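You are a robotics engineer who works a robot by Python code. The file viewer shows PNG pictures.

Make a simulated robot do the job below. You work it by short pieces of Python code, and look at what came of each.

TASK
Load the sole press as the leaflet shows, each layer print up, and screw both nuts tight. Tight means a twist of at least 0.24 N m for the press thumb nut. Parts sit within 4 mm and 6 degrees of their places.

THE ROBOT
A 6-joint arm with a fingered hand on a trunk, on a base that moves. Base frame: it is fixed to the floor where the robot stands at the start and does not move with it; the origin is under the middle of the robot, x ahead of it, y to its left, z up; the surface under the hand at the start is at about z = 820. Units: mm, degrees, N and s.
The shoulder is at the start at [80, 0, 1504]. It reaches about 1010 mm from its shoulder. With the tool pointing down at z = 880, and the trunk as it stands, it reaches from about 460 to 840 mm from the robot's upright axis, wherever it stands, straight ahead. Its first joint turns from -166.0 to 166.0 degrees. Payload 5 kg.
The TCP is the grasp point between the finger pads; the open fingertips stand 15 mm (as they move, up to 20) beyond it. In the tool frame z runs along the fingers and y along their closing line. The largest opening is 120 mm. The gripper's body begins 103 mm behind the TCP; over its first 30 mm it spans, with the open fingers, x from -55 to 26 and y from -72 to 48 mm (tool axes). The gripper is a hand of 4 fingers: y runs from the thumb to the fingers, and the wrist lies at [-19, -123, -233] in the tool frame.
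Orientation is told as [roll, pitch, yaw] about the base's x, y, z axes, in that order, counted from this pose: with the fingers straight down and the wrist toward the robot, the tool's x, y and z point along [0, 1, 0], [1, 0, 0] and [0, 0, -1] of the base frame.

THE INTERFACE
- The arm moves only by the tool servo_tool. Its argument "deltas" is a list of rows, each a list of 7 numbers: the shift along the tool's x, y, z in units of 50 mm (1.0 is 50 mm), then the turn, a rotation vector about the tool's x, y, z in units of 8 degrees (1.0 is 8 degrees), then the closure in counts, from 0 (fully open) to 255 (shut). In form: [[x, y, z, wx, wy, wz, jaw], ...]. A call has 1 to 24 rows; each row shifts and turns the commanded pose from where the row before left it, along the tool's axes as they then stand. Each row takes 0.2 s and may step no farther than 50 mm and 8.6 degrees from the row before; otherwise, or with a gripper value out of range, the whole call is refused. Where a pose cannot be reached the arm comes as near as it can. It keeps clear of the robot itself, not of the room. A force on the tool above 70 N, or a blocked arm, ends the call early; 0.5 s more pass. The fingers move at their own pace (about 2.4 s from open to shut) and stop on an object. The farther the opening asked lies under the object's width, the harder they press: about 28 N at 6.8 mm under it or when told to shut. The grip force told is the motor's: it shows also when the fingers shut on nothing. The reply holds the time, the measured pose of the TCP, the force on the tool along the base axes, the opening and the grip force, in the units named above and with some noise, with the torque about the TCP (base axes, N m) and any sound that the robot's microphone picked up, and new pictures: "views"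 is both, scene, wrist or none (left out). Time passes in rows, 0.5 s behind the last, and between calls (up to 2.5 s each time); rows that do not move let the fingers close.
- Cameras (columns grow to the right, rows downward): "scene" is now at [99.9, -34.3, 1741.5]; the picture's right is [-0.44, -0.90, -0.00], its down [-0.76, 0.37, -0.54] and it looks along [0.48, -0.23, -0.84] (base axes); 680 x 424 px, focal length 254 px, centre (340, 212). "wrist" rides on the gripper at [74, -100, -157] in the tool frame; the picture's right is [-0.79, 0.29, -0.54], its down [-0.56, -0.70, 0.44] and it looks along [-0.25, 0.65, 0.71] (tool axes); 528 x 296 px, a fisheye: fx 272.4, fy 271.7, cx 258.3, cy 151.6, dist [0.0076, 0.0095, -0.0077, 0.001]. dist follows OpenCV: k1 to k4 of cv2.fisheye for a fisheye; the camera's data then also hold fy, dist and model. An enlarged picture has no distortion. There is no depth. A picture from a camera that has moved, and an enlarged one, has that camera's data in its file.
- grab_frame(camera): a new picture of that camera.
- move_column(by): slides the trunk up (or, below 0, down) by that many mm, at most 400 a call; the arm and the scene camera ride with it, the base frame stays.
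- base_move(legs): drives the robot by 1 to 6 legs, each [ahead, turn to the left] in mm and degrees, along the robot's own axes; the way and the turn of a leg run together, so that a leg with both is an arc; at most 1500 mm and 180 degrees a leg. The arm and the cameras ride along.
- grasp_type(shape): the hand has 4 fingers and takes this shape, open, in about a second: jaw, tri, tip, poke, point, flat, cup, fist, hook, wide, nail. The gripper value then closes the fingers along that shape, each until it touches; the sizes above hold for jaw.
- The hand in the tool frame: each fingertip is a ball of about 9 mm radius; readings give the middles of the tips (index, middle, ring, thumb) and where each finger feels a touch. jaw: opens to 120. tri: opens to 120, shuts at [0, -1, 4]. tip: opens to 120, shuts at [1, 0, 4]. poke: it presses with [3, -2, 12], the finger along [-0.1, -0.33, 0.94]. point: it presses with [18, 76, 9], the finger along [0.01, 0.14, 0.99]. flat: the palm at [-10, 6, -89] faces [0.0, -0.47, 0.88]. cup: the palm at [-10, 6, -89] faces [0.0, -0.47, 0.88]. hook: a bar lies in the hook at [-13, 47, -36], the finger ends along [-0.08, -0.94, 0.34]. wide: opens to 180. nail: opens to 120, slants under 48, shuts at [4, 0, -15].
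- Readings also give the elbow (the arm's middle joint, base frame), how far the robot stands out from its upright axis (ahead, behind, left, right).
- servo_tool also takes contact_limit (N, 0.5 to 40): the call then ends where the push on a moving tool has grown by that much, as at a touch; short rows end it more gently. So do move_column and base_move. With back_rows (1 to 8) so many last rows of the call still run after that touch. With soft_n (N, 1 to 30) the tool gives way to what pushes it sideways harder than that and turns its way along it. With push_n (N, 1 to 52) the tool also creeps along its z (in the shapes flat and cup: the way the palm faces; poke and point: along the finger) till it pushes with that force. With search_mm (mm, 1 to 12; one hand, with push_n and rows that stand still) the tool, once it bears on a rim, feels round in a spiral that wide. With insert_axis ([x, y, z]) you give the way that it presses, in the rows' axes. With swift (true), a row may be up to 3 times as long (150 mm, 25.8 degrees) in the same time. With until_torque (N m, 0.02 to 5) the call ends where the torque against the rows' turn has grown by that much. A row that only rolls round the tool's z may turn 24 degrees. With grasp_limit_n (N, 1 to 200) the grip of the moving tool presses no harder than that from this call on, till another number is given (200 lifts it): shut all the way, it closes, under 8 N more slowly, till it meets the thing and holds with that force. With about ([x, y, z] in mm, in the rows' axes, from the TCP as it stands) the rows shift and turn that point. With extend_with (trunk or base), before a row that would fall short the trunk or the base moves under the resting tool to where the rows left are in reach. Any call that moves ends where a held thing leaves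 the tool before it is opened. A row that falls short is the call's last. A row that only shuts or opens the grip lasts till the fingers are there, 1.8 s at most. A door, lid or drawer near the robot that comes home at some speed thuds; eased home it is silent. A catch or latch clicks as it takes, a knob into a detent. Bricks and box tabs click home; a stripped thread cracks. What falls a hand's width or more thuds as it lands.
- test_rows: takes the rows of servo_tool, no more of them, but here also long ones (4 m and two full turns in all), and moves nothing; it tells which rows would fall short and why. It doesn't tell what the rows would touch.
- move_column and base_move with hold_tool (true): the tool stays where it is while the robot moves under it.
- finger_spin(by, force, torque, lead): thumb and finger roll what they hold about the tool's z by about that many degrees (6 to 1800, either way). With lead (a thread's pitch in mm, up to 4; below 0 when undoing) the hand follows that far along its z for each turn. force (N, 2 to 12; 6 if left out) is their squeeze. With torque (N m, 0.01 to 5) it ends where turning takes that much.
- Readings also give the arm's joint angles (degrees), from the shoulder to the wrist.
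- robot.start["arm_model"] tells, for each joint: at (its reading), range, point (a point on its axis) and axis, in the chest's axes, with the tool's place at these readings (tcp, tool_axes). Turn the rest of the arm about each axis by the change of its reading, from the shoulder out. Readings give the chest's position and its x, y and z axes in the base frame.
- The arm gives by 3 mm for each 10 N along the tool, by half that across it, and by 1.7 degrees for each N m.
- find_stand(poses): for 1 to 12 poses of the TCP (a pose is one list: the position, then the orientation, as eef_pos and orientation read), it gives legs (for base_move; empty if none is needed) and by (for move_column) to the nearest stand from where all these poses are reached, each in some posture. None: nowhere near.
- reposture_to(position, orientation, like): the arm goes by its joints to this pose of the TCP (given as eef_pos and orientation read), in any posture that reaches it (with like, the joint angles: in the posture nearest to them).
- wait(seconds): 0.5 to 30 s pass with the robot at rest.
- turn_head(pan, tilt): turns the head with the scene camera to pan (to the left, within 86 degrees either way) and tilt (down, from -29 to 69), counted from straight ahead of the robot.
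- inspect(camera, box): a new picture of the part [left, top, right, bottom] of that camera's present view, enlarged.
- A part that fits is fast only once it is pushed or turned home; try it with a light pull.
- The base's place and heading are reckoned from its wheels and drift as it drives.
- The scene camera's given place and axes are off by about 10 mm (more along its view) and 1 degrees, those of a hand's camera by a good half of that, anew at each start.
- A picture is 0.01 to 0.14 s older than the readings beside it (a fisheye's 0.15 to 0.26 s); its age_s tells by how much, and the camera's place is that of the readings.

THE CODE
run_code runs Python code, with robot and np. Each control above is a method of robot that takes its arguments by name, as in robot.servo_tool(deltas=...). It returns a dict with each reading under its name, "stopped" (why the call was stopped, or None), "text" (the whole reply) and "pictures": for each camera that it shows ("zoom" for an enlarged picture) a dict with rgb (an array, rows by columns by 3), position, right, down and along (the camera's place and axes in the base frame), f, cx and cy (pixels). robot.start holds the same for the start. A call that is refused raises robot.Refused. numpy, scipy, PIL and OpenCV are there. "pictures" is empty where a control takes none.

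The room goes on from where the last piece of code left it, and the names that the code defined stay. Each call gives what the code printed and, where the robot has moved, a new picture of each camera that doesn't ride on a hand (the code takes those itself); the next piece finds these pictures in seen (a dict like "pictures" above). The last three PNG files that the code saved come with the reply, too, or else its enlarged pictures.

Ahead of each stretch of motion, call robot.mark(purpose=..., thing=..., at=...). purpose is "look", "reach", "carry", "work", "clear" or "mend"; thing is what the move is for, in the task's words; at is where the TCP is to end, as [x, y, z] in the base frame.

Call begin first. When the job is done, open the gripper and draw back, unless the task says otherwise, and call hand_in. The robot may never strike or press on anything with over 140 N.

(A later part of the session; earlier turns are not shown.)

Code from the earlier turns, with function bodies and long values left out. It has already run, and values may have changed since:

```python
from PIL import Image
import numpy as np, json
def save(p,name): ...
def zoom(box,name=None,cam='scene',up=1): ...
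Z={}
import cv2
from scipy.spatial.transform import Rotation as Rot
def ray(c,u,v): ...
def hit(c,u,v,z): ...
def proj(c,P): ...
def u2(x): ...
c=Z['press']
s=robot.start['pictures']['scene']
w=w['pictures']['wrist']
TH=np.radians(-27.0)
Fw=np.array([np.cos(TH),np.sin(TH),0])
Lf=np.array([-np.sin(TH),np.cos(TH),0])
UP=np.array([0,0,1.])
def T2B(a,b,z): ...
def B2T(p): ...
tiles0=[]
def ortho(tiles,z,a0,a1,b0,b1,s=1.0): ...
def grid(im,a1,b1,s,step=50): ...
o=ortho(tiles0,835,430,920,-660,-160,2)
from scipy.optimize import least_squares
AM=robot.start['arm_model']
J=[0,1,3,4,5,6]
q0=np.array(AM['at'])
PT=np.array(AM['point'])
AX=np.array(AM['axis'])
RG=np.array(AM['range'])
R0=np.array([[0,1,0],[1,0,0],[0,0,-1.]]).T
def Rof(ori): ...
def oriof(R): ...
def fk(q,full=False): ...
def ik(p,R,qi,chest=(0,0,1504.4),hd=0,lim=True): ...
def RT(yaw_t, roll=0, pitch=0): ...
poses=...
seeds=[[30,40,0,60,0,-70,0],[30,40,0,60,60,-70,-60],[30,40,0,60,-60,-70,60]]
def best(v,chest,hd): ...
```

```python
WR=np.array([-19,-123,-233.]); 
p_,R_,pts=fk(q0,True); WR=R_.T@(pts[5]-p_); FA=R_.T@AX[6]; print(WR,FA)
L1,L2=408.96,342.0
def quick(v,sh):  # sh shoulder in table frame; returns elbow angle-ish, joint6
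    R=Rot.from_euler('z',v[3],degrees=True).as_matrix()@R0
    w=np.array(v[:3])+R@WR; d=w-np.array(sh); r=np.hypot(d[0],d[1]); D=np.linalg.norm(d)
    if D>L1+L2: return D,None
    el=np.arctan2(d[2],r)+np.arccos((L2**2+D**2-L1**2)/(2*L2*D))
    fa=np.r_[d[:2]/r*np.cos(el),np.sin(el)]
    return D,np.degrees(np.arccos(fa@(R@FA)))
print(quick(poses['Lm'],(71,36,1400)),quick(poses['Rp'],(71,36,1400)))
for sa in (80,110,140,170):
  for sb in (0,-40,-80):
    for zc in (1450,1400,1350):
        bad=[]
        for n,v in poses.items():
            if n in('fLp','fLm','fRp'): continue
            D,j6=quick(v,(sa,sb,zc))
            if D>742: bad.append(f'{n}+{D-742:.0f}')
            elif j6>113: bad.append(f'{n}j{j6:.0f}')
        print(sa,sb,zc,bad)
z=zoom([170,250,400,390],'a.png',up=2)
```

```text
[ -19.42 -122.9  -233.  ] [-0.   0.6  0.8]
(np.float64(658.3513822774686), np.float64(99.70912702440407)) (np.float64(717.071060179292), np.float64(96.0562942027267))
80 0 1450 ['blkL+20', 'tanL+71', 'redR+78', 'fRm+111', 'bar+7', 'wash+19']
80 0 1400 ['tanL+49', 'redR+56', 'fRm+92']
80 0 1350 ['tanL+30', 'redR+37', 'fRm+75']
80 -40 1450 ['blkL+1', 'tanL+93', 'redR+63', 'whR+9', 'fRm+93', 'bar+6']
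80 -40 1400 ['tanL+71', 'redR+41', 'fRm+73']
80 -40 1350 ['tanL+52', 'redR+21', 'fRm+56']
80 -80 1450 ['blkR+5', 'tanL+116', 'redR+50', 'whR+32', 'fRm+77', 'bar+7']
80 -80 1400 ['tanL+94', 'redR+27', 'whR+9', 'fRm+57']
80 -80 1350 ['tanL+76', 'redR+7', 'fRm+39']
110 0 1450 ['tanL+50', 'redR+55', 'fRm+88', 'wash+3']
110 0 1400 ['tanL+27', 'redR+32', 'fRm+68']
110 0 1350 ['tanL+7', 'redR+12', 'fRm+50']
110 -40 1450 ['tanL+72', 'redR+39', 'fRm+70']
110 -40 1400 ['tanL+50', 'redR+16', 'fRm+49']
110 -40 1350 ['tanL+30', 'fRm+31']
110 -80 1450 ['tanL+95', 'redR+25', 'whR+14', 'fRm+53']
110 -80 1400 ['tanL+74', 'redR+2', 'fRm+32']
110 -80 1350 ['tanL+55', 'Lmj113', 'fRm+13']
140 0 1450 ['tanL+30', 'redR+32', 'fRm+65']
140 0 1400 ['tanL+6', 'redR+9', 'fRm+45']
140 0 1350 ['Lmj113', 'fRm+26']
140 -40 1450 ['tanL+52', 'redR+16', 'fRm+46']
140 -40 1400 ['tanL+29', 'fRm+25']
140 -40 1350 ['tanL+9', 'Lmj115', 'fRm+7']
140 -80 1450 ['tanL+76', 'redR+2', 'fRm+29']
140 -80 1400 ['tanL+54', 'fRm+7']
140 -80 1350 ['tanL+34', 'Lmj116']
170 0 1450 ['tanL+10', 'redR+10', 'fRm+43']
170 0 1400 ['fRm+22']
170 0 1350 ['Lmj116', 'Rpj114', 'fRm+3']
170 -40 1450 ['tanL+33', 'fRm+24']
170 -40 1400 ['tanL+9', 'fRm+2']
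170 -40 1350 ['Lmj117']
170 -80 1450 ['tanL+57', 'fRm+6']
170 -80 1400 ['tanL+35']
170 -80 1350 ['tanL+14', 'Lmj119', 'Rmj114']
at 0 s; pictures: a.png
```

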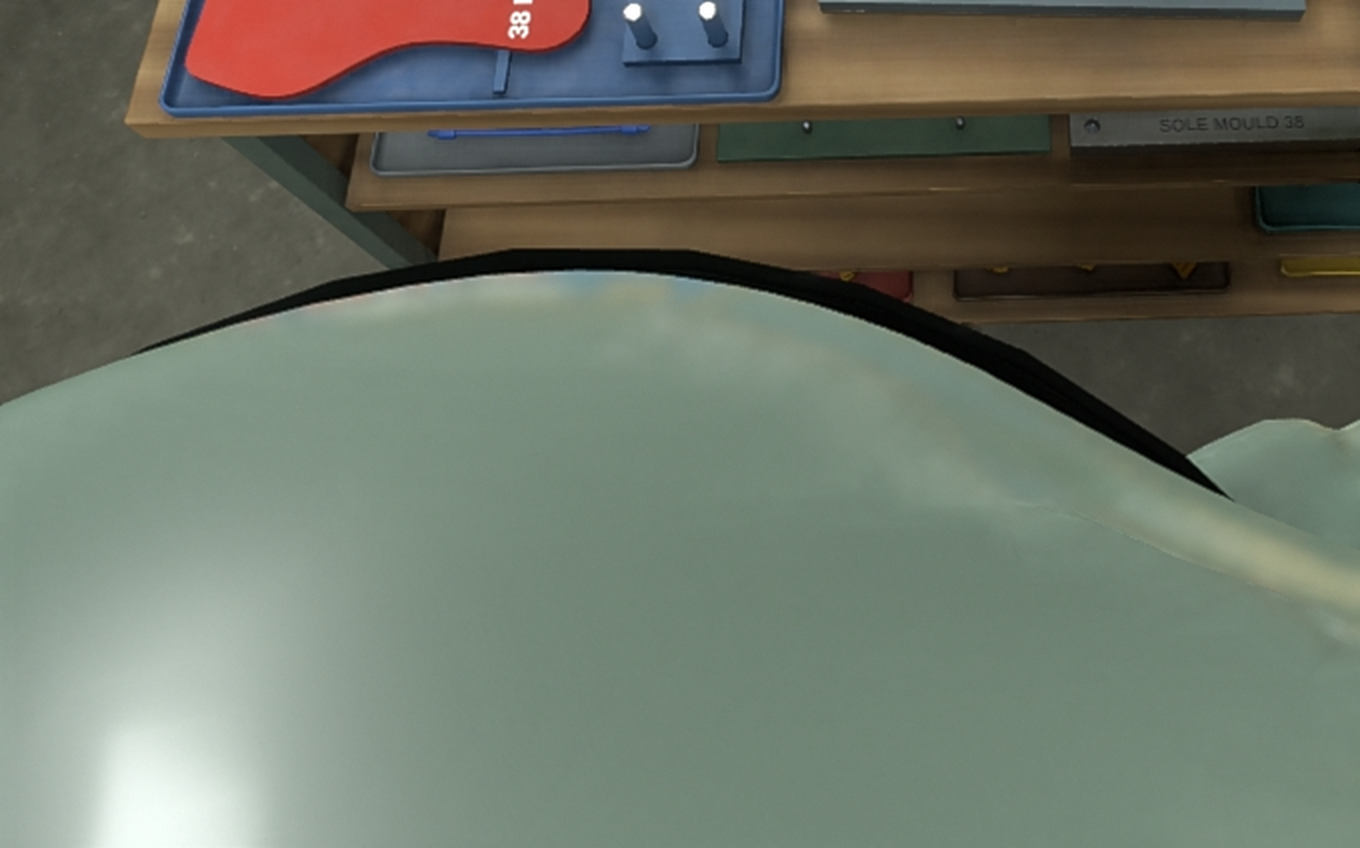

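```python
LOG=[]
def show(r,keys=('stopped','eef_pos','orientation','contact_force','ft_torque','opening','finger_force')):
    global last
    last=r; LOG.append({k:v for k,v in r.items() if k!='pictures'})
    print({k:r.get(k) for k in keys},'T',B2T(r['eef_pos']).round(1))
    for l in r['text'].split('\n'):
        if any(w in l.lower() for w in('sound','heard','click','thud','touch','short','felt','sank','roll')): print('  >',l)
robot.mark(purpose='reach',thing='press pins (stand square to the table)',at=[50,-630,1000])
r=robot.base_move(legs=[[25,-25.2],[55,0]]); show(r); print(r['text'])
if not r['stopped']:
    r=robot.move_column(by=-120); show(r)
    r=robot.turn_head(pan=0,tilt=55); show(r); print(r['text'])
```

```text
{'stopped': None, 'eef_pos': [52.1, -624.7, 1120.3], 'orientation': [0.1, 0.0, -24.6], 'contact_force': [-0.8, 0.5, 1.1], 'ft_torque': [-0.02, 0.0, 0.01], 'opening': 119.9, 'finger_force': 0.0} T [ 330.  -533.  1120.3]
time_s: 3.1
eef_pos: [52.1, -624.7, 1120.3]
orientation: [0.1, 0.0, -24.6]
contact_force: [-0.8, 0.5, 1.1]
ft_torque: [-0.02, 0.0, 0.01]
opening: 119.9
finger_force: 0.0
shape: jaw
fingertips: [[8.3, 68.3, 3.7], [-13.7, 68.9, 5.1], [-35.5, 68.6, 0.2], [0.0, -68.8, 1.9]]
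joint angles: [87.4, 35.4, 0.0, 88.8, 41.6, -115.2, -66.0]
elbow: [48.1, -307.8, 1193.9]
trunk travel left (down, up): [-783.0, 57.0]
robot x, y, heading: [76.7, -31.3, -24.7]
stands out: [319.0, 296.0, 338.0, 624.0]
chest position: [72.7, -27.6, 1503.4]
chest axes: [[0.9092, -0.4164, 0.0016], [0.4164, 0.9092, 0.0002], [-0.0015, 0.0004, 1.0]]
head pan, tilt: [-25.9, 57.5]
{'stopped': None, 'eef_pos': [52.4, -624.6, 999.9], 'orientation': [0.1, 0.0, -24.6], 'contact_force': [0.3, -0.1, 0.6], 'ft_torque': [-0.04, 0.02, -0.02], 'opening': 119.9, 'finger_force': 0.0} T [ 330.3 -532.7  999.9]
{'stopped': None, 'eef_pos': [52.4, -624.7, 999.4], 'orientation': [0.1, 0.0, -24.6], 'contact_force': [0.1, -0.2, 0.3], 'ft_torque': [0.02, 0.01, -0.03], 'opening': 119.9, 'finger_force': 0.2} T [ 330.3 -532.8  999.4]
time_s: 6.4
eef_pos: [52.4, -624.7, 999.4]
orientation: [0.1, 0.0, -24.6]
contact_force: [0.1, -0.2, 0.3]
ft_torque: [0.02, 0.01, -0.03]
opening: 119.9
finger_force: 0.2
shape: jaw
fingertips: [[8.3, 68.3, 3.7], [-13.7, 68.9, 5.1], [-35.5, 68.6, 0.2], [0.0, -68.8, 1.9]]
joint angles: [87.4, 35.3, 0.0, 88.7, 41.6, -115.1, -66.1]
elbow: [47.7, -310.0, 1074.2]
trunk travel left (down, up): [-663.0, 177.0]
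robot x, y, heading: [76.6, -31.3, -24.7]
stands out: [321.0, 296.0, 338.0, 624.0]
chest position: [74.5, -30.3, 1383.8]
chest axes: [[0.9092, -0.4164, 0.0], [0.4164, 0.9092, 0.0002], [-0.0001, -0.0002, 1.0]]
head pan, tilt: [-0.1, 55.0]
at 6 s; pictures: scene
```

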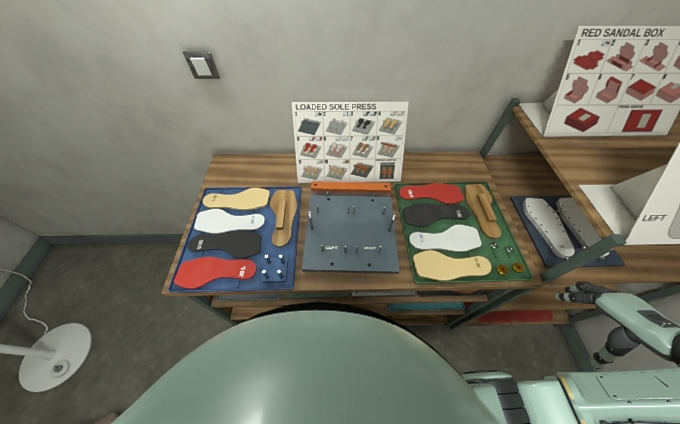

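```python
def tiles(x0,x1,y0,y1,w=108,h=67):
    xs=np.linspace(x0,x1-w,int(np.ceil((x1-x0-w)/(w-14)))+1); ys=np.linspace(y0,y1-h,int(np.ceil((y1-y0-h)/(h-10)))+1)
    return [zoom([int(x),int(y),int(x)+w,int(y)+h]) for y in ys for x in xs]
tiles1=tiles(160,545,175,298); print(len(tiles1),{k:v for k,v in tiles1[0].items() if k!='rgb'})
o=ortho(tiles1,835,420,940,-680,620,1.1)
Image.fromarray(grid(o,940,620,1.1)).save('o.png')
Z['hand1']=zoom([545,268,680,375],'a.png',up=2)
w=robot.grab_frame(camera='wrist')['pictures']['wrist']
Image.fromarray(w['rgb']).resize((1056,592),Image.LANCZOS).save('w.png')
```

```text
8 {'position': array([ 174.7,  -74.9, 1625.3]), 'right': array([-0.42, -0.91, -0.  ]), 'down': array([-0.74,  0.34, -0.57]), 'along': array([ 0.52, -0.24, -0.82]), 'f': 1601.2, 'cx': 1133.3, 'cy': 234.0, 'age_s': 0.05}
at 6 s; pictures: o.png, a.png, w.png
```

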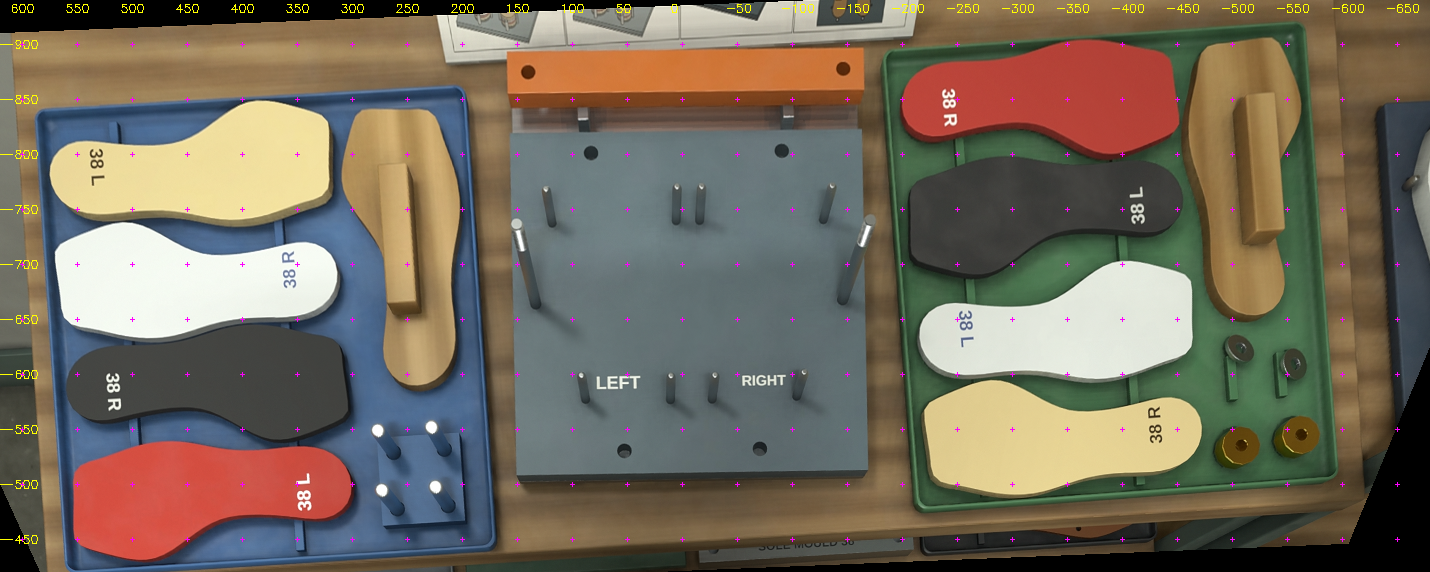

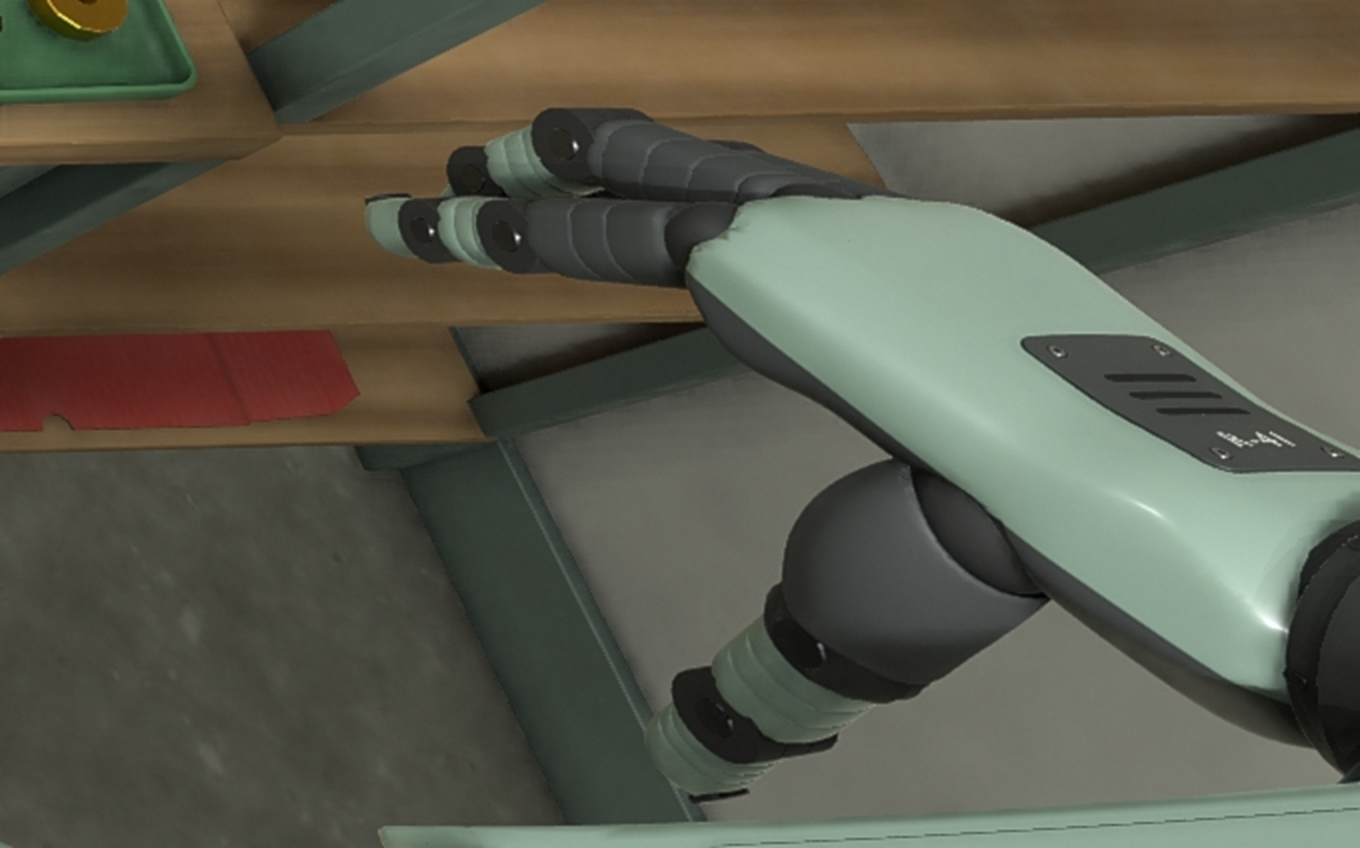

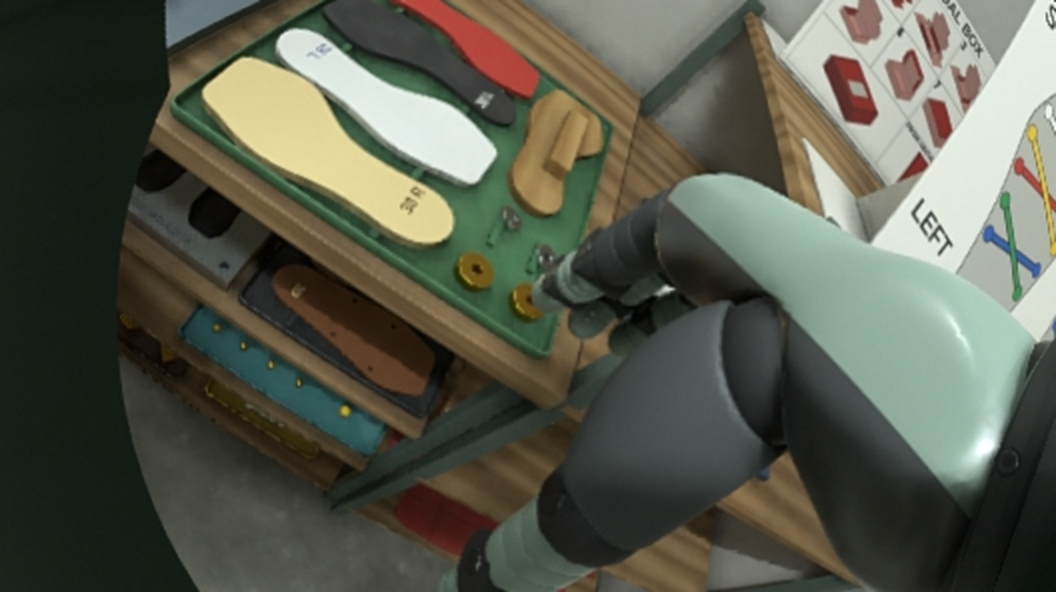

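```python
from scipy.interpolate import CubicSpline, PchipInterpolator
class S: pass
def meas(r=None):
    r=r or last
    return np.array(r['eef_pos'],float),Rof(r['orientation'])
def sync(r=None):
    S.p,S.R=meas(r)
sync(); S.jaw=0
def jaw_of(op): return float(np.clip(255*(1-op/120.),0,255))
def mkrows(PS,RS,JS,p=None,R=None):
    p=S.p.copy() if p is None else p; R=S.R.copy() if R is None else R; rows=[]
    for P,Q,j in zip(PS,RS,JS):
        rows.append([*map(float,R.T@(P-p)/50),*map(float,np.degrees(Rot.from_matrix(R.T@Q).as_rotvec())/8),float(j)])
        p,R=P,Q
    return rows
def plan(wps,jaw=None,vmax=44,wmax=7.8,ease=True,jspan=(0,1),n=None):
    """wps: list of (pos in base frame, R). Smooth curve from the commanded pose."""
    P=[S.p]+[np.array(w[0],float) for w in wps]; Q=[S.R]+[w[1] for w in wps]
    rv=[np.zeros(3)]
    for i in range(1,len(Q)): rv.append(Rot.from_matrix(Q[i]@Q[0].T).as_rotvec())
    d=[max(np.linalg.norm(P[i+1]-P[i])/vmax,np.degrees(np.linalg.norm(rv[i+1]-rv[i]))/wmax,1e-3) for i in range(len(P)-1)]
    t=np.r_[0,np.cumsum(d)]
    f=PchipInterpolator(t,np.c_[np.array(P),np.array(rv)])
    tt=np.linspace(0,t[-1],600); X=f(tt)
    ds=np.maximum(np.linalg.norm(np.diff(X[:,:3],axis=0),axis=1)/vmax,np.degrees(np.linalg.norm(np.diff(X[:,3:],axis=0),axis=1))/wmax)+1e-9
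    s=np.r_[0,np.cumsum(ds)]; Ltot=s[-1]
    if n is None: n=max(1,int(np.ceil(Ltot+(1.3 if ease and Ltot>1.5 else 0))))
    w=np.ones(n)
    if ease and n>=3: w[0]=0.55; w[-1]=0.35
    if ease and n>=6: w[-2]=0.8
    while Ltot*w.max()/w.sum()>1.08: w=np.r_[w[:1],1,w[1:]]
    u=np.cumsum(w)/w.sum()
    Y=f(np.interp(u*Ltot,s,tt))
    jaw=S.jaw if jaw is None else jaw
    JS=S.jaw+(jaw-S.jaw)*np.clip((np.arange(1,len(u)+1)/len(u)-jspan[0])/(jspan[1]-jspan[0]),0,1)
    return [y[:3] for y in Y],[Rot.from_rotvec(y[3:]).as_matrix()@Q[0] for y in Y],list(JS)
def run(PS,RS,JS,hold=0,quiet=False,**kw):
    rows=mkrows(PS,RS,JS)+[[0,0,0,0,0,0,float(JS[-1])]]*hold
    for i in range(0,len(rows),24):
        r=robot.servo_tool(deltas=rows[i:i+24],**kw)
        if r['stopped']: break
    S.jaw=float(JS[-1])
    if r['stopped'] or 'push_n' in kw or 'soft_n' in kw: sync(r)
    else: S.p,S.R=np.array(PS[-1]),RS[-1]
    show(r)
    e=meas(r)[0]-S.p
    if np.linalg.norm(e)>1.5: print('  off command by',e)
    return r
def test(PS,RS,JS):
    rows=mkrows(PS,RS,JS)
    if len(rows)>24:
        k=np.linspace(0,len(PS)-1,24).round().astype(int); rows=mkrows([PS[i] for i in k],[RS[i] for i in k],[JS[i] for i in k])
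    t=robot.test_rows(deltas=rows); return t['text']
def W(a,b,z,yaw=0,roll=0,pitch=0): return (T2B(a,b,z),RT(yaw,roll,pitch))
pl=plan([W(470,-400,1005,5),W(575,-200,1000,10),W(600,-60,990,10)],jaw=jaw_of(40))
print(len(pl[0]),test(*pl))
for nm,w in dict(pin=[W(560,100,980,0),W(495,220,870,0)],hFL=[W(528,52,900,0)],hFL30=[W(528,52,900,30)],hFR=[W(531,-70,900,0)],hFR30=[W(531,-70,900,-30)]).items():
    print(nm,test(*plan([W(470,-400,1005,5),W(575,-200,1000,10)]+w)))
```

```text
15 every row is in reach
fingertips at the last pose, as now bent (base frame): [[576.0, -337.0, 985.0], [570.0, -359.0, 984.0], [564.0, -380.0, 989.0], [442.0, -305.0, 987.0]]
pin every row is in reach
fingertips at the last pose, as now bent (base frame): [[606.0, -52.0, 865.0], [597.0, -72.0, 864.0], [587.0, -92.0, 869.0], [481.0, 3.0, 867.0]]
hFL every row is in reach
fingertips at the last pose, as now bent (base frame): [[559.0, -216.0, 895.0], [550.0, -237.0, 894.0], [540.0, -256.0, 899.0], [433.0, -161.0, 897.0]]
hFL30 every row is in reach
fingertips at the last pose, as now bent (base frame): [[562.0, -181.0, 895.0], [564.0, -203.0, 894.0], [566.0, -225.0, 899.0], [426.0, -196.0, 897.0]]
hFR every row is in reach
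fingertips at the last pose, as now bent (base frame): [[506.0, -327.0, 895.0], [497.0, -347.0, 894.0], [487.0, -366.0, 899.0], [381.0, -271.0, 898.0]]
hFR30 every row is in reach
fingertips at the last pose, as now bent (base frame): [[486.0, -355.0, 896.0], [468.0, -368.0, 895.0], [450.0, -380.0, 900.0], [405.0, -245.0, 898.0]]
at 6 s; pictures: scene
```

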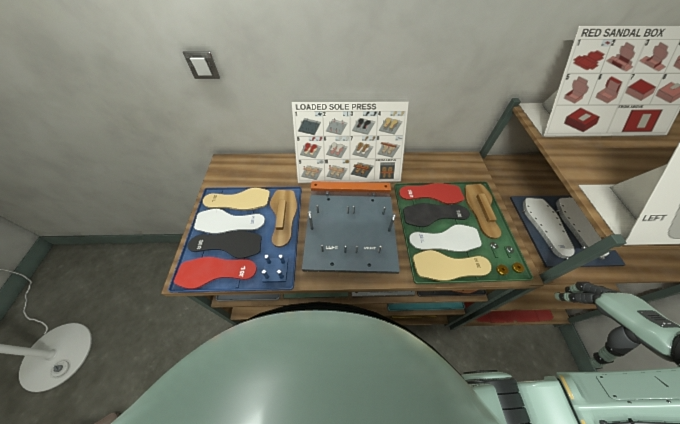

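```python
robot.mark(purpose='reach',thing='first locating pin',at=list(T2B(495,222,870)))
r=robot.grasp_type(shape='tri'); show(r); print(r['fingertips'])
r=run(*plan([W(460,-390,1003,-5),W(555,-200,995,-12)],jaw=jaw_of(60))); print(r['fingertips'],r['joint angles'])
def wshot(name='w.png'):
    r=robot.grab_frame(camera='wrist'); w=r['pictures']['wrist']
    if name: Image.fromarray(w['rgb']).resize((1056,592),Image.LANCZOS).save(name)
    return w
w=wshot()
r=robot.inspect(camera='wrist',box=[100,60,260,150]); print(r.keys(), r['text']); z=r['pictures']['zoom']; print({k:v for k,v in z.items() if k!='rgb'},z['rgb'].shape); save(z,'a.png')
print({k:v for k,v in w.items() if k!='rgb'})
```

```text
{'stopped': None, 'eef_pos': [52.4, -624.6, 999.4], 'orientation': [0.1, 0.0, -24.6], 'contact_force': [0.0, 0.6, 0.1], 'ft_torque': [-0.02, -0.01, 0.01], 'opening': 118.6, 'finger_force': 0.1} T [ 330.3 -532.7  999.4]
[[10.8, 67.9, 3.8], [-11.1, 69.0, 5.4], [-33.0, -9.3, -62.8], [0.3, -70.2, 2.0]]
{'stopped': None, 'eef_pos': [404.6, -429.3, 994.8], 'orientation': [-0.2, 0.3, -39.1], 'contact_force': [0.8, 0.3, 0.2], 'ft_torque': [-0.01, 0.01, 0.02], 'opening': 60.7, 'finger_force': 0.1} T [ 555.4 -198.8  994.8]
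[[11.4, 40.3, 5.1], [-11.0, 40.2, 4.3], [-31.9, -8.7, -66.1], [0.1, -38.8, 3.1]] [38.9, 8.4, 0.0, 133.1, 14.9, -106.8, -15.8]
dict_keys(['stopped', 'text', '2.81 times; it has an f, cx and cy of its own', 'pictures']) 2.81 times; it has an f, cx and cy of its own
{'position': array([ 374.2, -307.5, 1153.1]), 'right': array([-0.27, -0.8 ,  0.54]), 'down': array([-0.9 ,  0.  , -0.44]), 'along': array([ 0.35, -0.61, -0.72]), 'f': 764.8, 'cx': 522.7, 'cy': 417.6, 'age_s': 0.18} (528, 528, 3)
{'position': array([ 374.2, -307.5, 1153.1]), 'right': array([-0.27, -0.8 ,  0.54]), 'down': array([-0.9 ,  0.  , -0.44]), 'along': array([ 0.35, -0.61, -0.72]), 'f': 272.4, 'cx': 258.3, 'cy': 151.6, 'fy': 271.7, 'dist': array([ 0.01,  0.01, -0.01,  0.  ]), 'model': 'fisheye', 'age_s': 0.18}
at 10 s; pictures: scene, w.png, a.png
```

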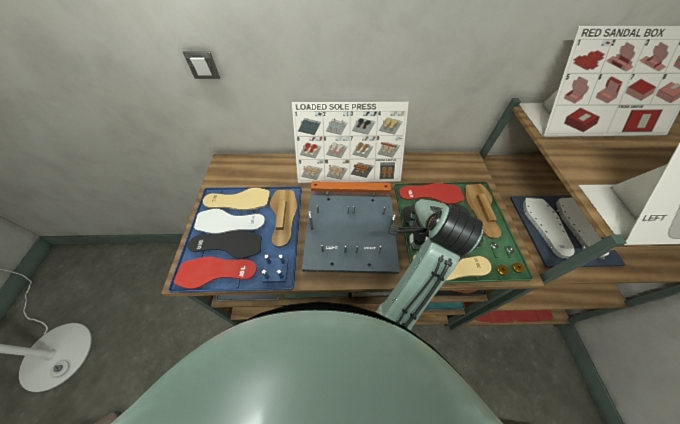

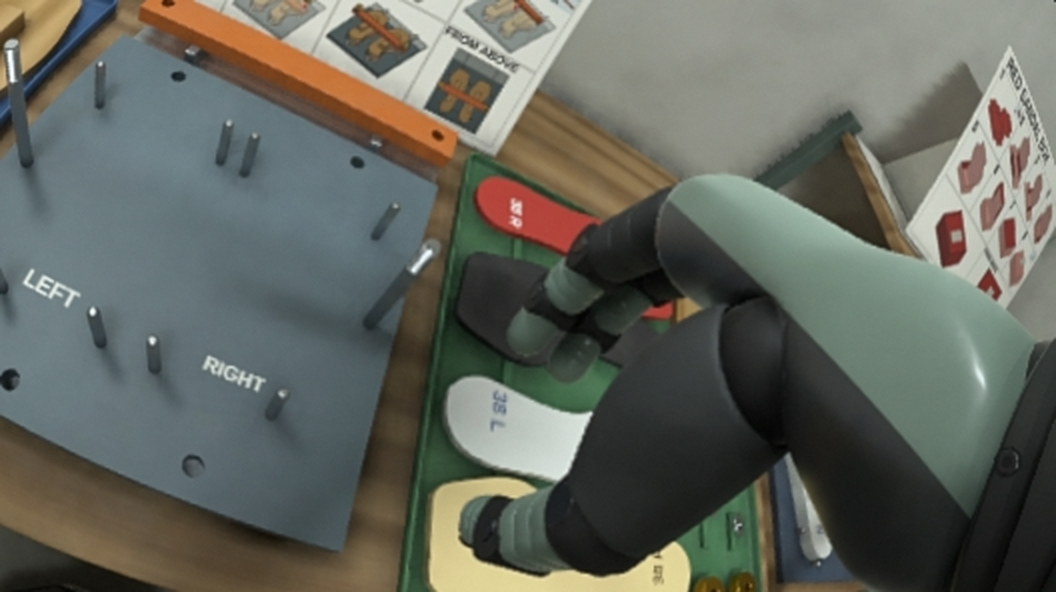

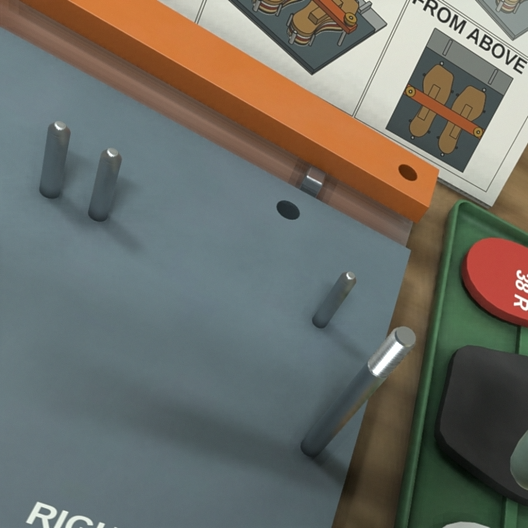

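```python
def wtiles(x0=0,x1=330,y0=0,y1=296,w=100):
    xs=np.linspace(x0,x1-w,int(np.ceil((x1-x0-w)/(w-22)))+1); ys=np.linspace(y0,y1-w,int(np.ceil((y1-y0-w)/(w-22)))+1)
    return [zoom([int(x),int(y),int(x)+w,int(y)+w],cam='wrist') for y in ys for x in xs]
SN={}
def snap(name,scene=False):
    r=robot.grab_frame(camera='wrist')
    SN[name]=dict(w=wtiles(),full=r['pictures']['wrist'],last={k:v for k,v in last.items() if k!='pictures'})
    Image.fromarray(r['pictures']['wrist']['rgb']).resize((1056,592),Image.LANCZOS).save('w.png')
    return SN[name]
s=snap('p1'); print(len(s['w']),[ (round(c['f']),c['position']) for c in s['w'][:4]], s['full']['position'])
Z['hand2']=zoom([385,190,465,250],'b.png',up=2)
r=run(*plan([W(565,-100,985,0),W(555,10,975,12)],jaw=jaw_of(34))); print(r['fingertips'],r['joint angles'])
```

```text
16 [(539, array([ 374.2, -307.5, 1153.1])), (903, array([ 374.2, -307.5, 1153.1])), (1131, array([ 374.2, -307.5, 1153.1])), (1184, array([ 374.2, -307.5, 1153.1]))] [ 374.2 -307.5 1153.1]
{'stopped': None, 'eef_pos': [498.9, -240.5, 972.8], 'orientation': [0.0, 0.2, -15.0], 'contact_force': [0.3, 0.6, -0.5], 'ft_torque': [-0.03, 0.06, 0.01], 'opening': 32.4, 'finger_force': 0.2} T [553.7  12.2 972.8]
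  off command by [-0.15  2.55 -2.2 ]
[[11.4, 22.4, 3.9], [-12.2, 23.8, 3.5], [-32.3, -8.1, -66.9], [1.2, -21.4, 1.4]] [11.3, -1.2, 0.0, 140.1, 12.7, -103.6, -14.1]
at 12 s; pictures: scene, w.png, b.png
```

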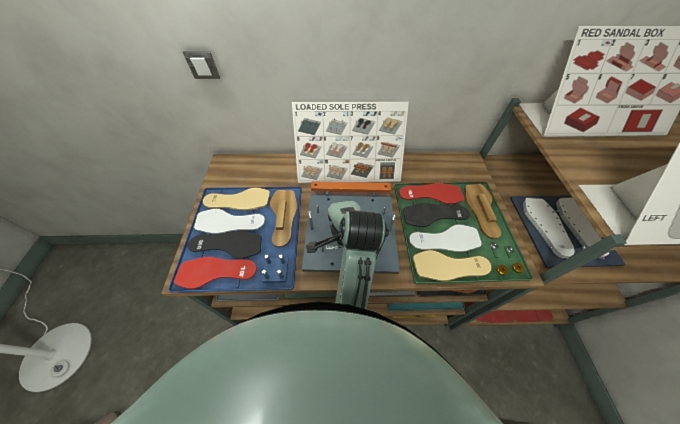

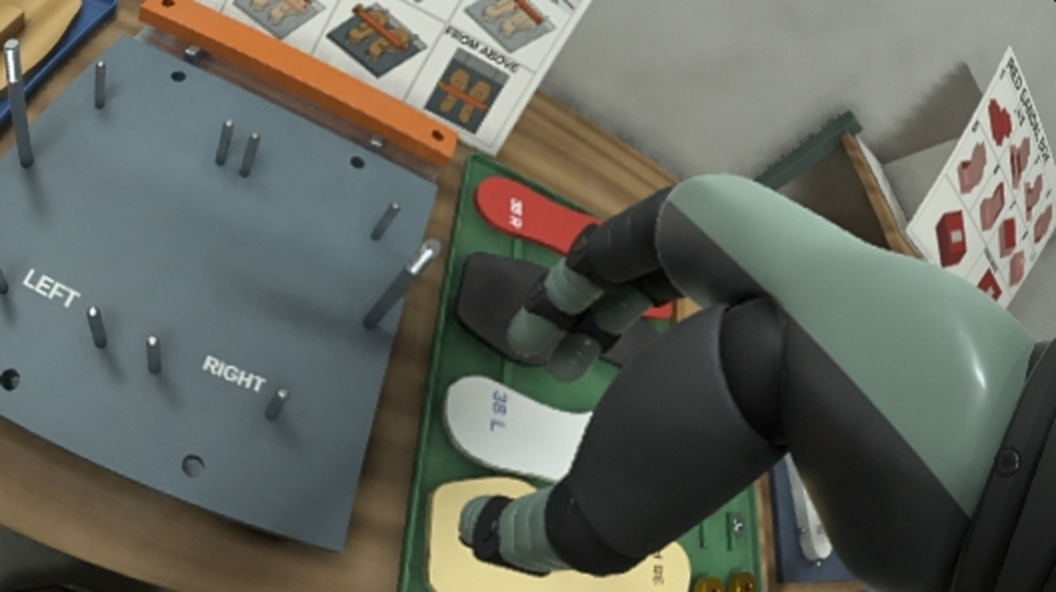

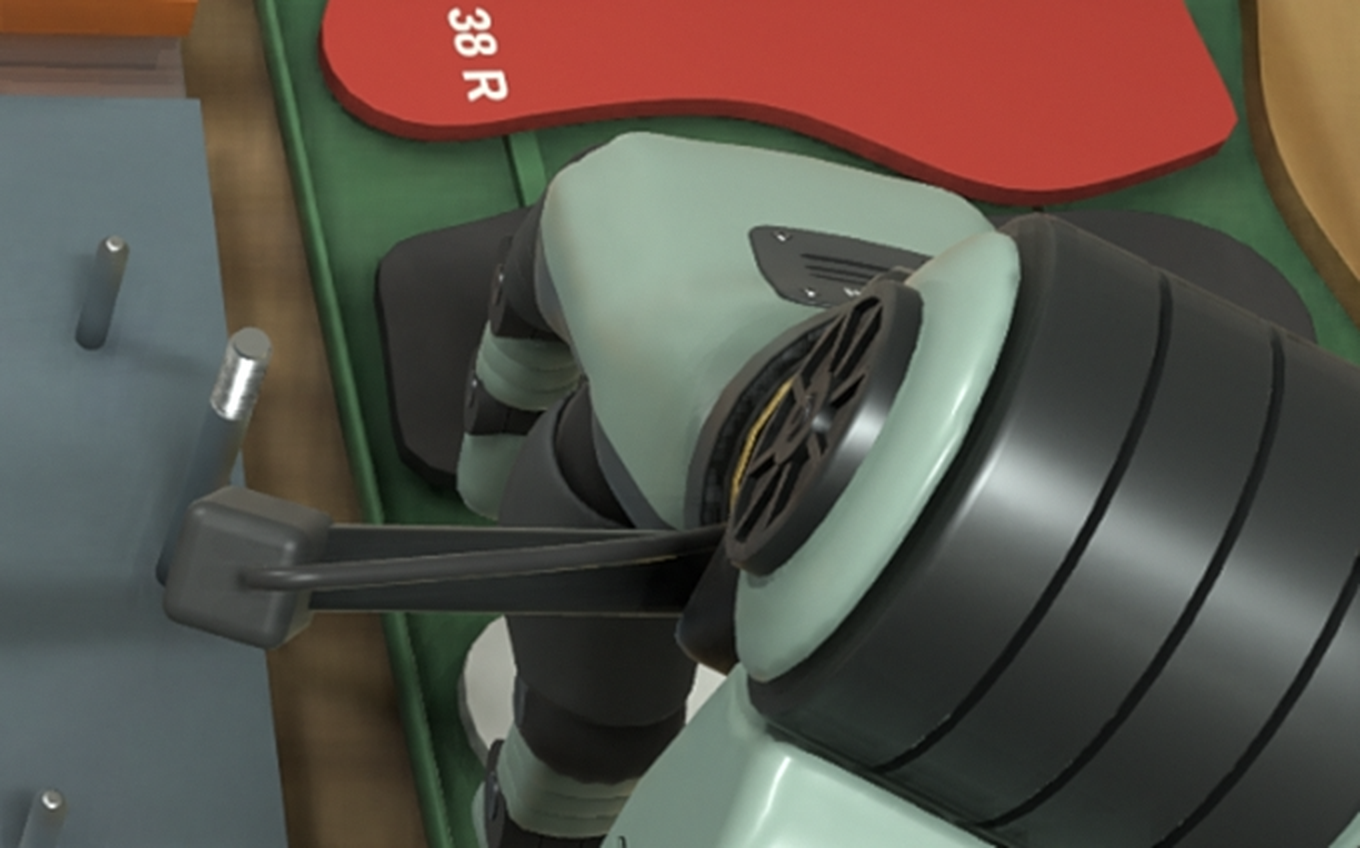

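```python
s=snap('p2'); print(s['full']['position'])
o=ortho(s['w'],835,430,920,-200,420,1.6); Image.fromarray(grid(o,920,420,1.6)).save('a.png')
o=ortho(SN['p1']['w'],835,430,920,-420,200,1.6); Image.fromarray(grid(o,920,200,1.6)).save('b.png')
```

```text
[ 423.  -143.6 1130.6]
at 12 s; pictures: w.png, a.png, b.png
```

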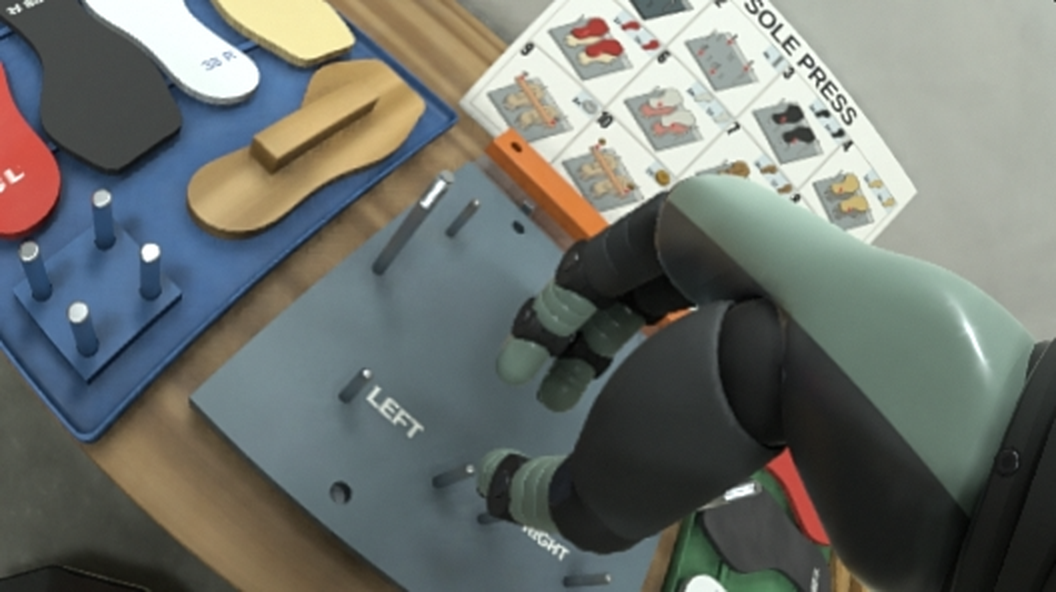

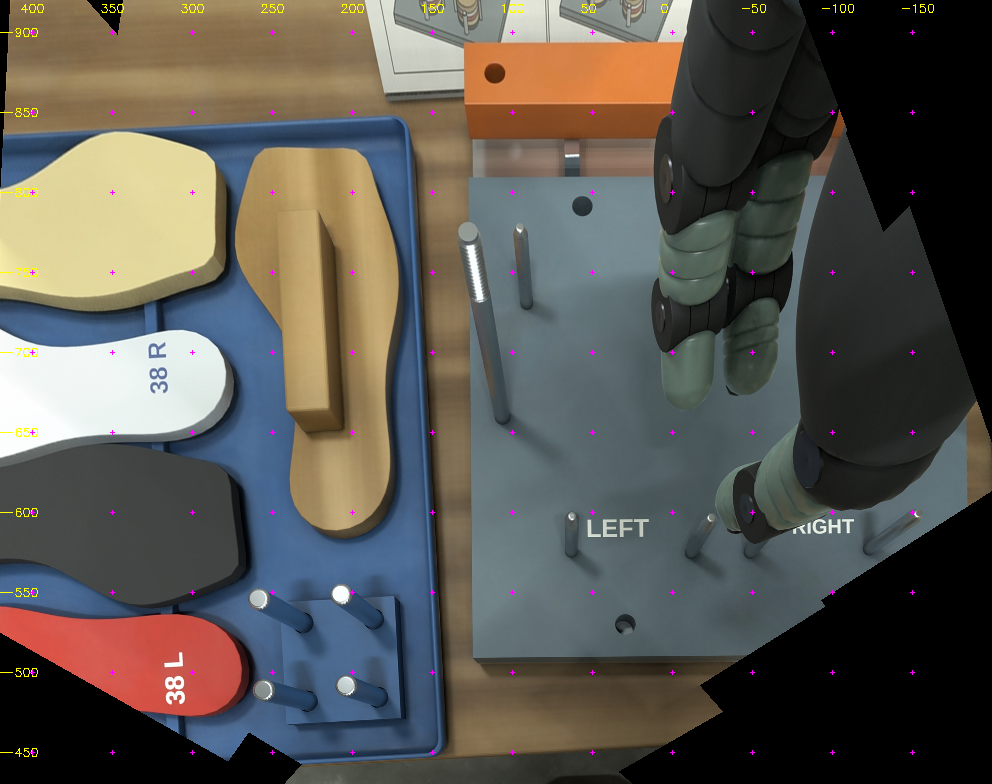

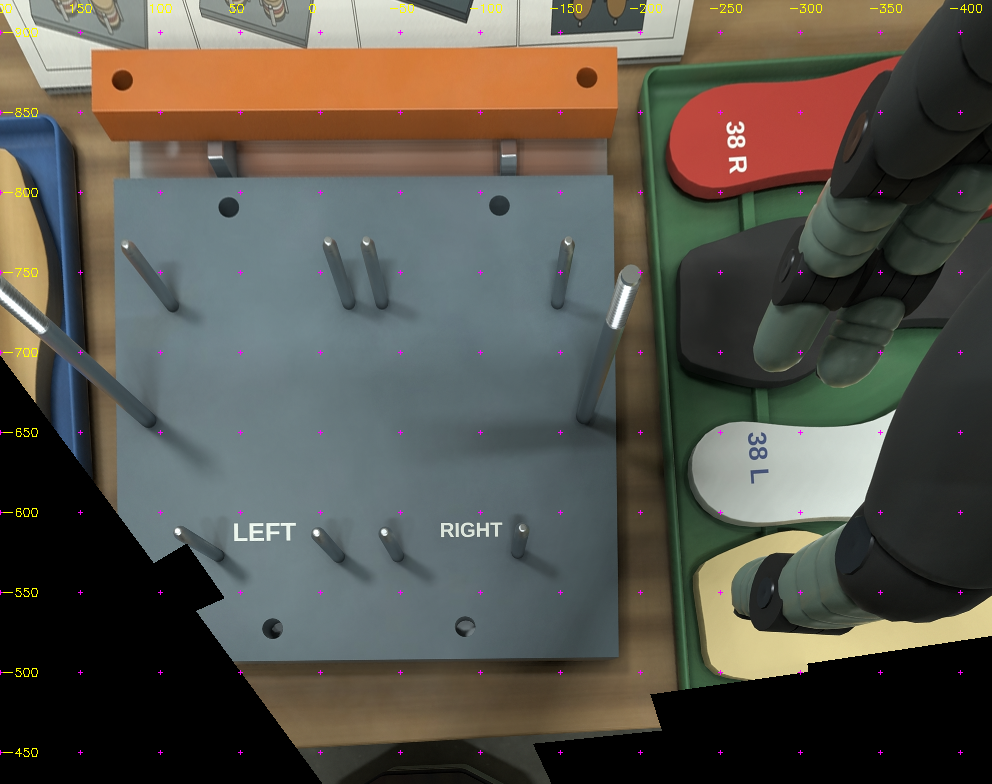

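```python
from scipy.ndimage import map_coordinates, gaussian_filter
CAL={'s':np.zeros(6),'w':np.zeros(6)}
def kind(c): return 's' if c['position'][2]>1400 else 'w'
def axes(c):
    M=np.array([c['right'],c['down'],c['along']],float).T
    u,_,vt=np.linalg.svd(M); return u@vt
def cor(c,cal=None):
    e=(cal or CAL)[kind(c)]; M=axes(c); M2=M@Rot.from_rotvec(np.radians(e[3:])).as_matrix()
    d=dict(c); d['position']=np.array(c['position'],float)+M@e[:3]; d['right'],d['down'],d['along']=M2.T; d['raw']=c
    return d
def besttile(ts,P):
    b=None;bs=-1e9
    for c in ts:
        uv=proj(c,P); H,Wd=c['rgb'].shape[:2]
        if (P-c['position'])@c['along']<0: continue
        m=min(uv[0],Wd-uv[0],uv[1],H-uv[1])/c['f']
        if m>bs: b,bs=c,m
    return b
def patch(c,a,b,z,h=20,s=6):
    g=np.arange(h,-h-1e-6,-1/s); BB,AA=np.meshgrid(b+g,a+g)
    uv=proj(c,AA[...,None]*Fw+BB[...,None]*Lf+UP*z).astype(np.float32)
    return cv2.remap(c['rgb'],uv[...,0],uv[...,1],cv2.INTER_CUBIC)
def circ(im,r0,s=6,dr=2.0,c0=None,sign=0,arc=None):
    g=gaussian_filter(im.astype(float),(1,1,0)); n=(im.shape[0]-1)/2
    c=np.array([n,n]) if c0 is None else np.array(c0,float); r=r0*s
    for it,d in enumerate((dr,dr*0.7,0.8,0.6)):
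        th=np.radians(np.arange(0,360,5) if arc is None else np.arange(arc[0],arc[1],4)); rr=r+np.arange(-d*s,d*s+.01,0.25)
        X=c[0]+np.outer(np.cos(th),rr); Y=c[1]+np.outer(np.sin(th),rr)
        pr=np.stack([map_coordinates(g[...,k],[Y,X],order=1) for k in range(3)],-1)
        gr=np.gradient(pr,axis=1); m=np.linalg.norm(gr,axis=-1) if sign==0 else sign*gr.sum(-1)
        k=m.argmax(1); x=X[np.arange(len(th)),k]; y=Y[np.arange(len(th)),k]
        o=least_squares(lambda v:np.hypot(x-v[0],y-v[1])-v[2],[*c,r],loss='cauchy',f_scale=0.7).x; c=o[:2]; r=o[2]
    return c,r/s
def textc(im,s,hw):
    g=im.astype(float); n=im.shape[0]//2; bg=np.median(g.reshape(-1,3),0)
    sub=g[n-int(hw[0]*s):n+int(hw[0]*s)+1,n-int(hw[1]*s):n+int(hw[1]*s)+1]; bg=np.median(sub.reshape(-1,3),0)
    d=np.linalg.norm(sub-bg,axis=-1); m=np.clip(d/np.percentile(d,97)-0.3,0,0.5)
    yy,xx=np.indices(m.shape)
    return np.array([(m*xx).sum()/m.sum()+n-int(hw[1]*s),(m*yy).sum()/m.sum()+n-int(hw[0]*s)])
OBS=[]; THUMBS=[]
def observe(view,ts,name,a,b,z,typ,par,**kw):
    c=besttile(ts,T2B(a,b,z)); s=6; h=12 if typ=='c' else 28
    for it in range(2):
        im=patch(c,a,b,z,h,s)
        if typ=='c': q,r=circ(im,par,s,**kw)
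        else: q=textc(im,s,par); r=0
        a0,b0=a,b; a=a+h-q[1]/s; b=b+h-q[0]/s
    v=im.copy(); cv2.circle(v,(int(q[0]*16),int(q[1]*16)),int(max(r,0.5)*s*16),(255,0,0),1,cv2.LINE_AA,4)
    v=cv2.resize(v,(145,145)); cv2.putText(v,view+' '+name,(2,12),0,0.4,(255,255,0),1); THUMBS.append(v)
    uv=proj(c,T2B(a,b,z)); raw=c.get('raw',c)
    OBS[:]=[o for o in OBS if not(o['view']==view and o['name']==name)]
    OBS.append(dict(view=view,name=name,cam={k:raw[k] for k in raw if k!='rgb'},uv=uv,r=r,z=z,ab=(a,b)))
    return a,b,r
def sheet(name='a.png',n=9):
    T=THUMBS+[np.zeros((145,145,3),np.uint8)]*(-len(THUMBS)%n)
    Image.fromarray(np.vstack([np.hstack(T[i:i+n]) for i in range(0,len(T),n)])).save(name); THUMBS.clear()
def fromimg(x,y,a1,b1,s): return a1-y/s,b1-x/s
S1={'hFL':(624,451),'hFR':(760,449),'hBL':(591,153),'hBR':(782,151),'barL':(528,72),'barR':(843,69),'pBL':(378,430),'pBR':(431,427),'pFL':(382,490),'pFR':(435,487),'sL':(517,224),'sR':(870,220),'LEFT':(618,383),'RIGHT':(764,380),'redR':(949,107),'whL':(966,329),'whR':(289,270),'redL':(304,492)}
P1={'hFL':(272,628),'hFR':(465,626),'hBL':(229,207),'hBR':(499,205),'barL':(122,80),'barR':(587,77),'sR':(631,275),'LEFT':(264,532),'RIGHT':(471,530),'redR':(737,147),'whL':(758,458)}
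P2={'hFL':(625,624),'hBL':(582,206),'barL':(495,73),'pBL':(258,598),'pBR':(341,594),'pFL':(263,690),'pFR':(346,686),'sL':(468,232),'LEFT':(617,528),'whR':(158,367),'redL':(175,678)}
def typ(n):
    if n[0]=='h' or n[:3]=='bar': return 'c',6.4
    if n[0]=='p': return 'c',5.6
    if n in('sL','sR'): return 'c',5.0
    if n in('LEFT','RIGHT'): return 't',(9,23)
    return 't',(21,10)
for view,ts,D,g in (('S',tiles1,S1,(940,620,1.1)),('p1',SN['p1']['w'],P1,(920,200,1.6)),('p2',SN['p2']['w'],P2,(920,420,1.6))):
    for n,xy in D.items():
        observe(view,ts,n,*fromimg(*xy,*g),835,*typ(n))
sheet()
```

```text
at 12 s; pictures: a.png
```

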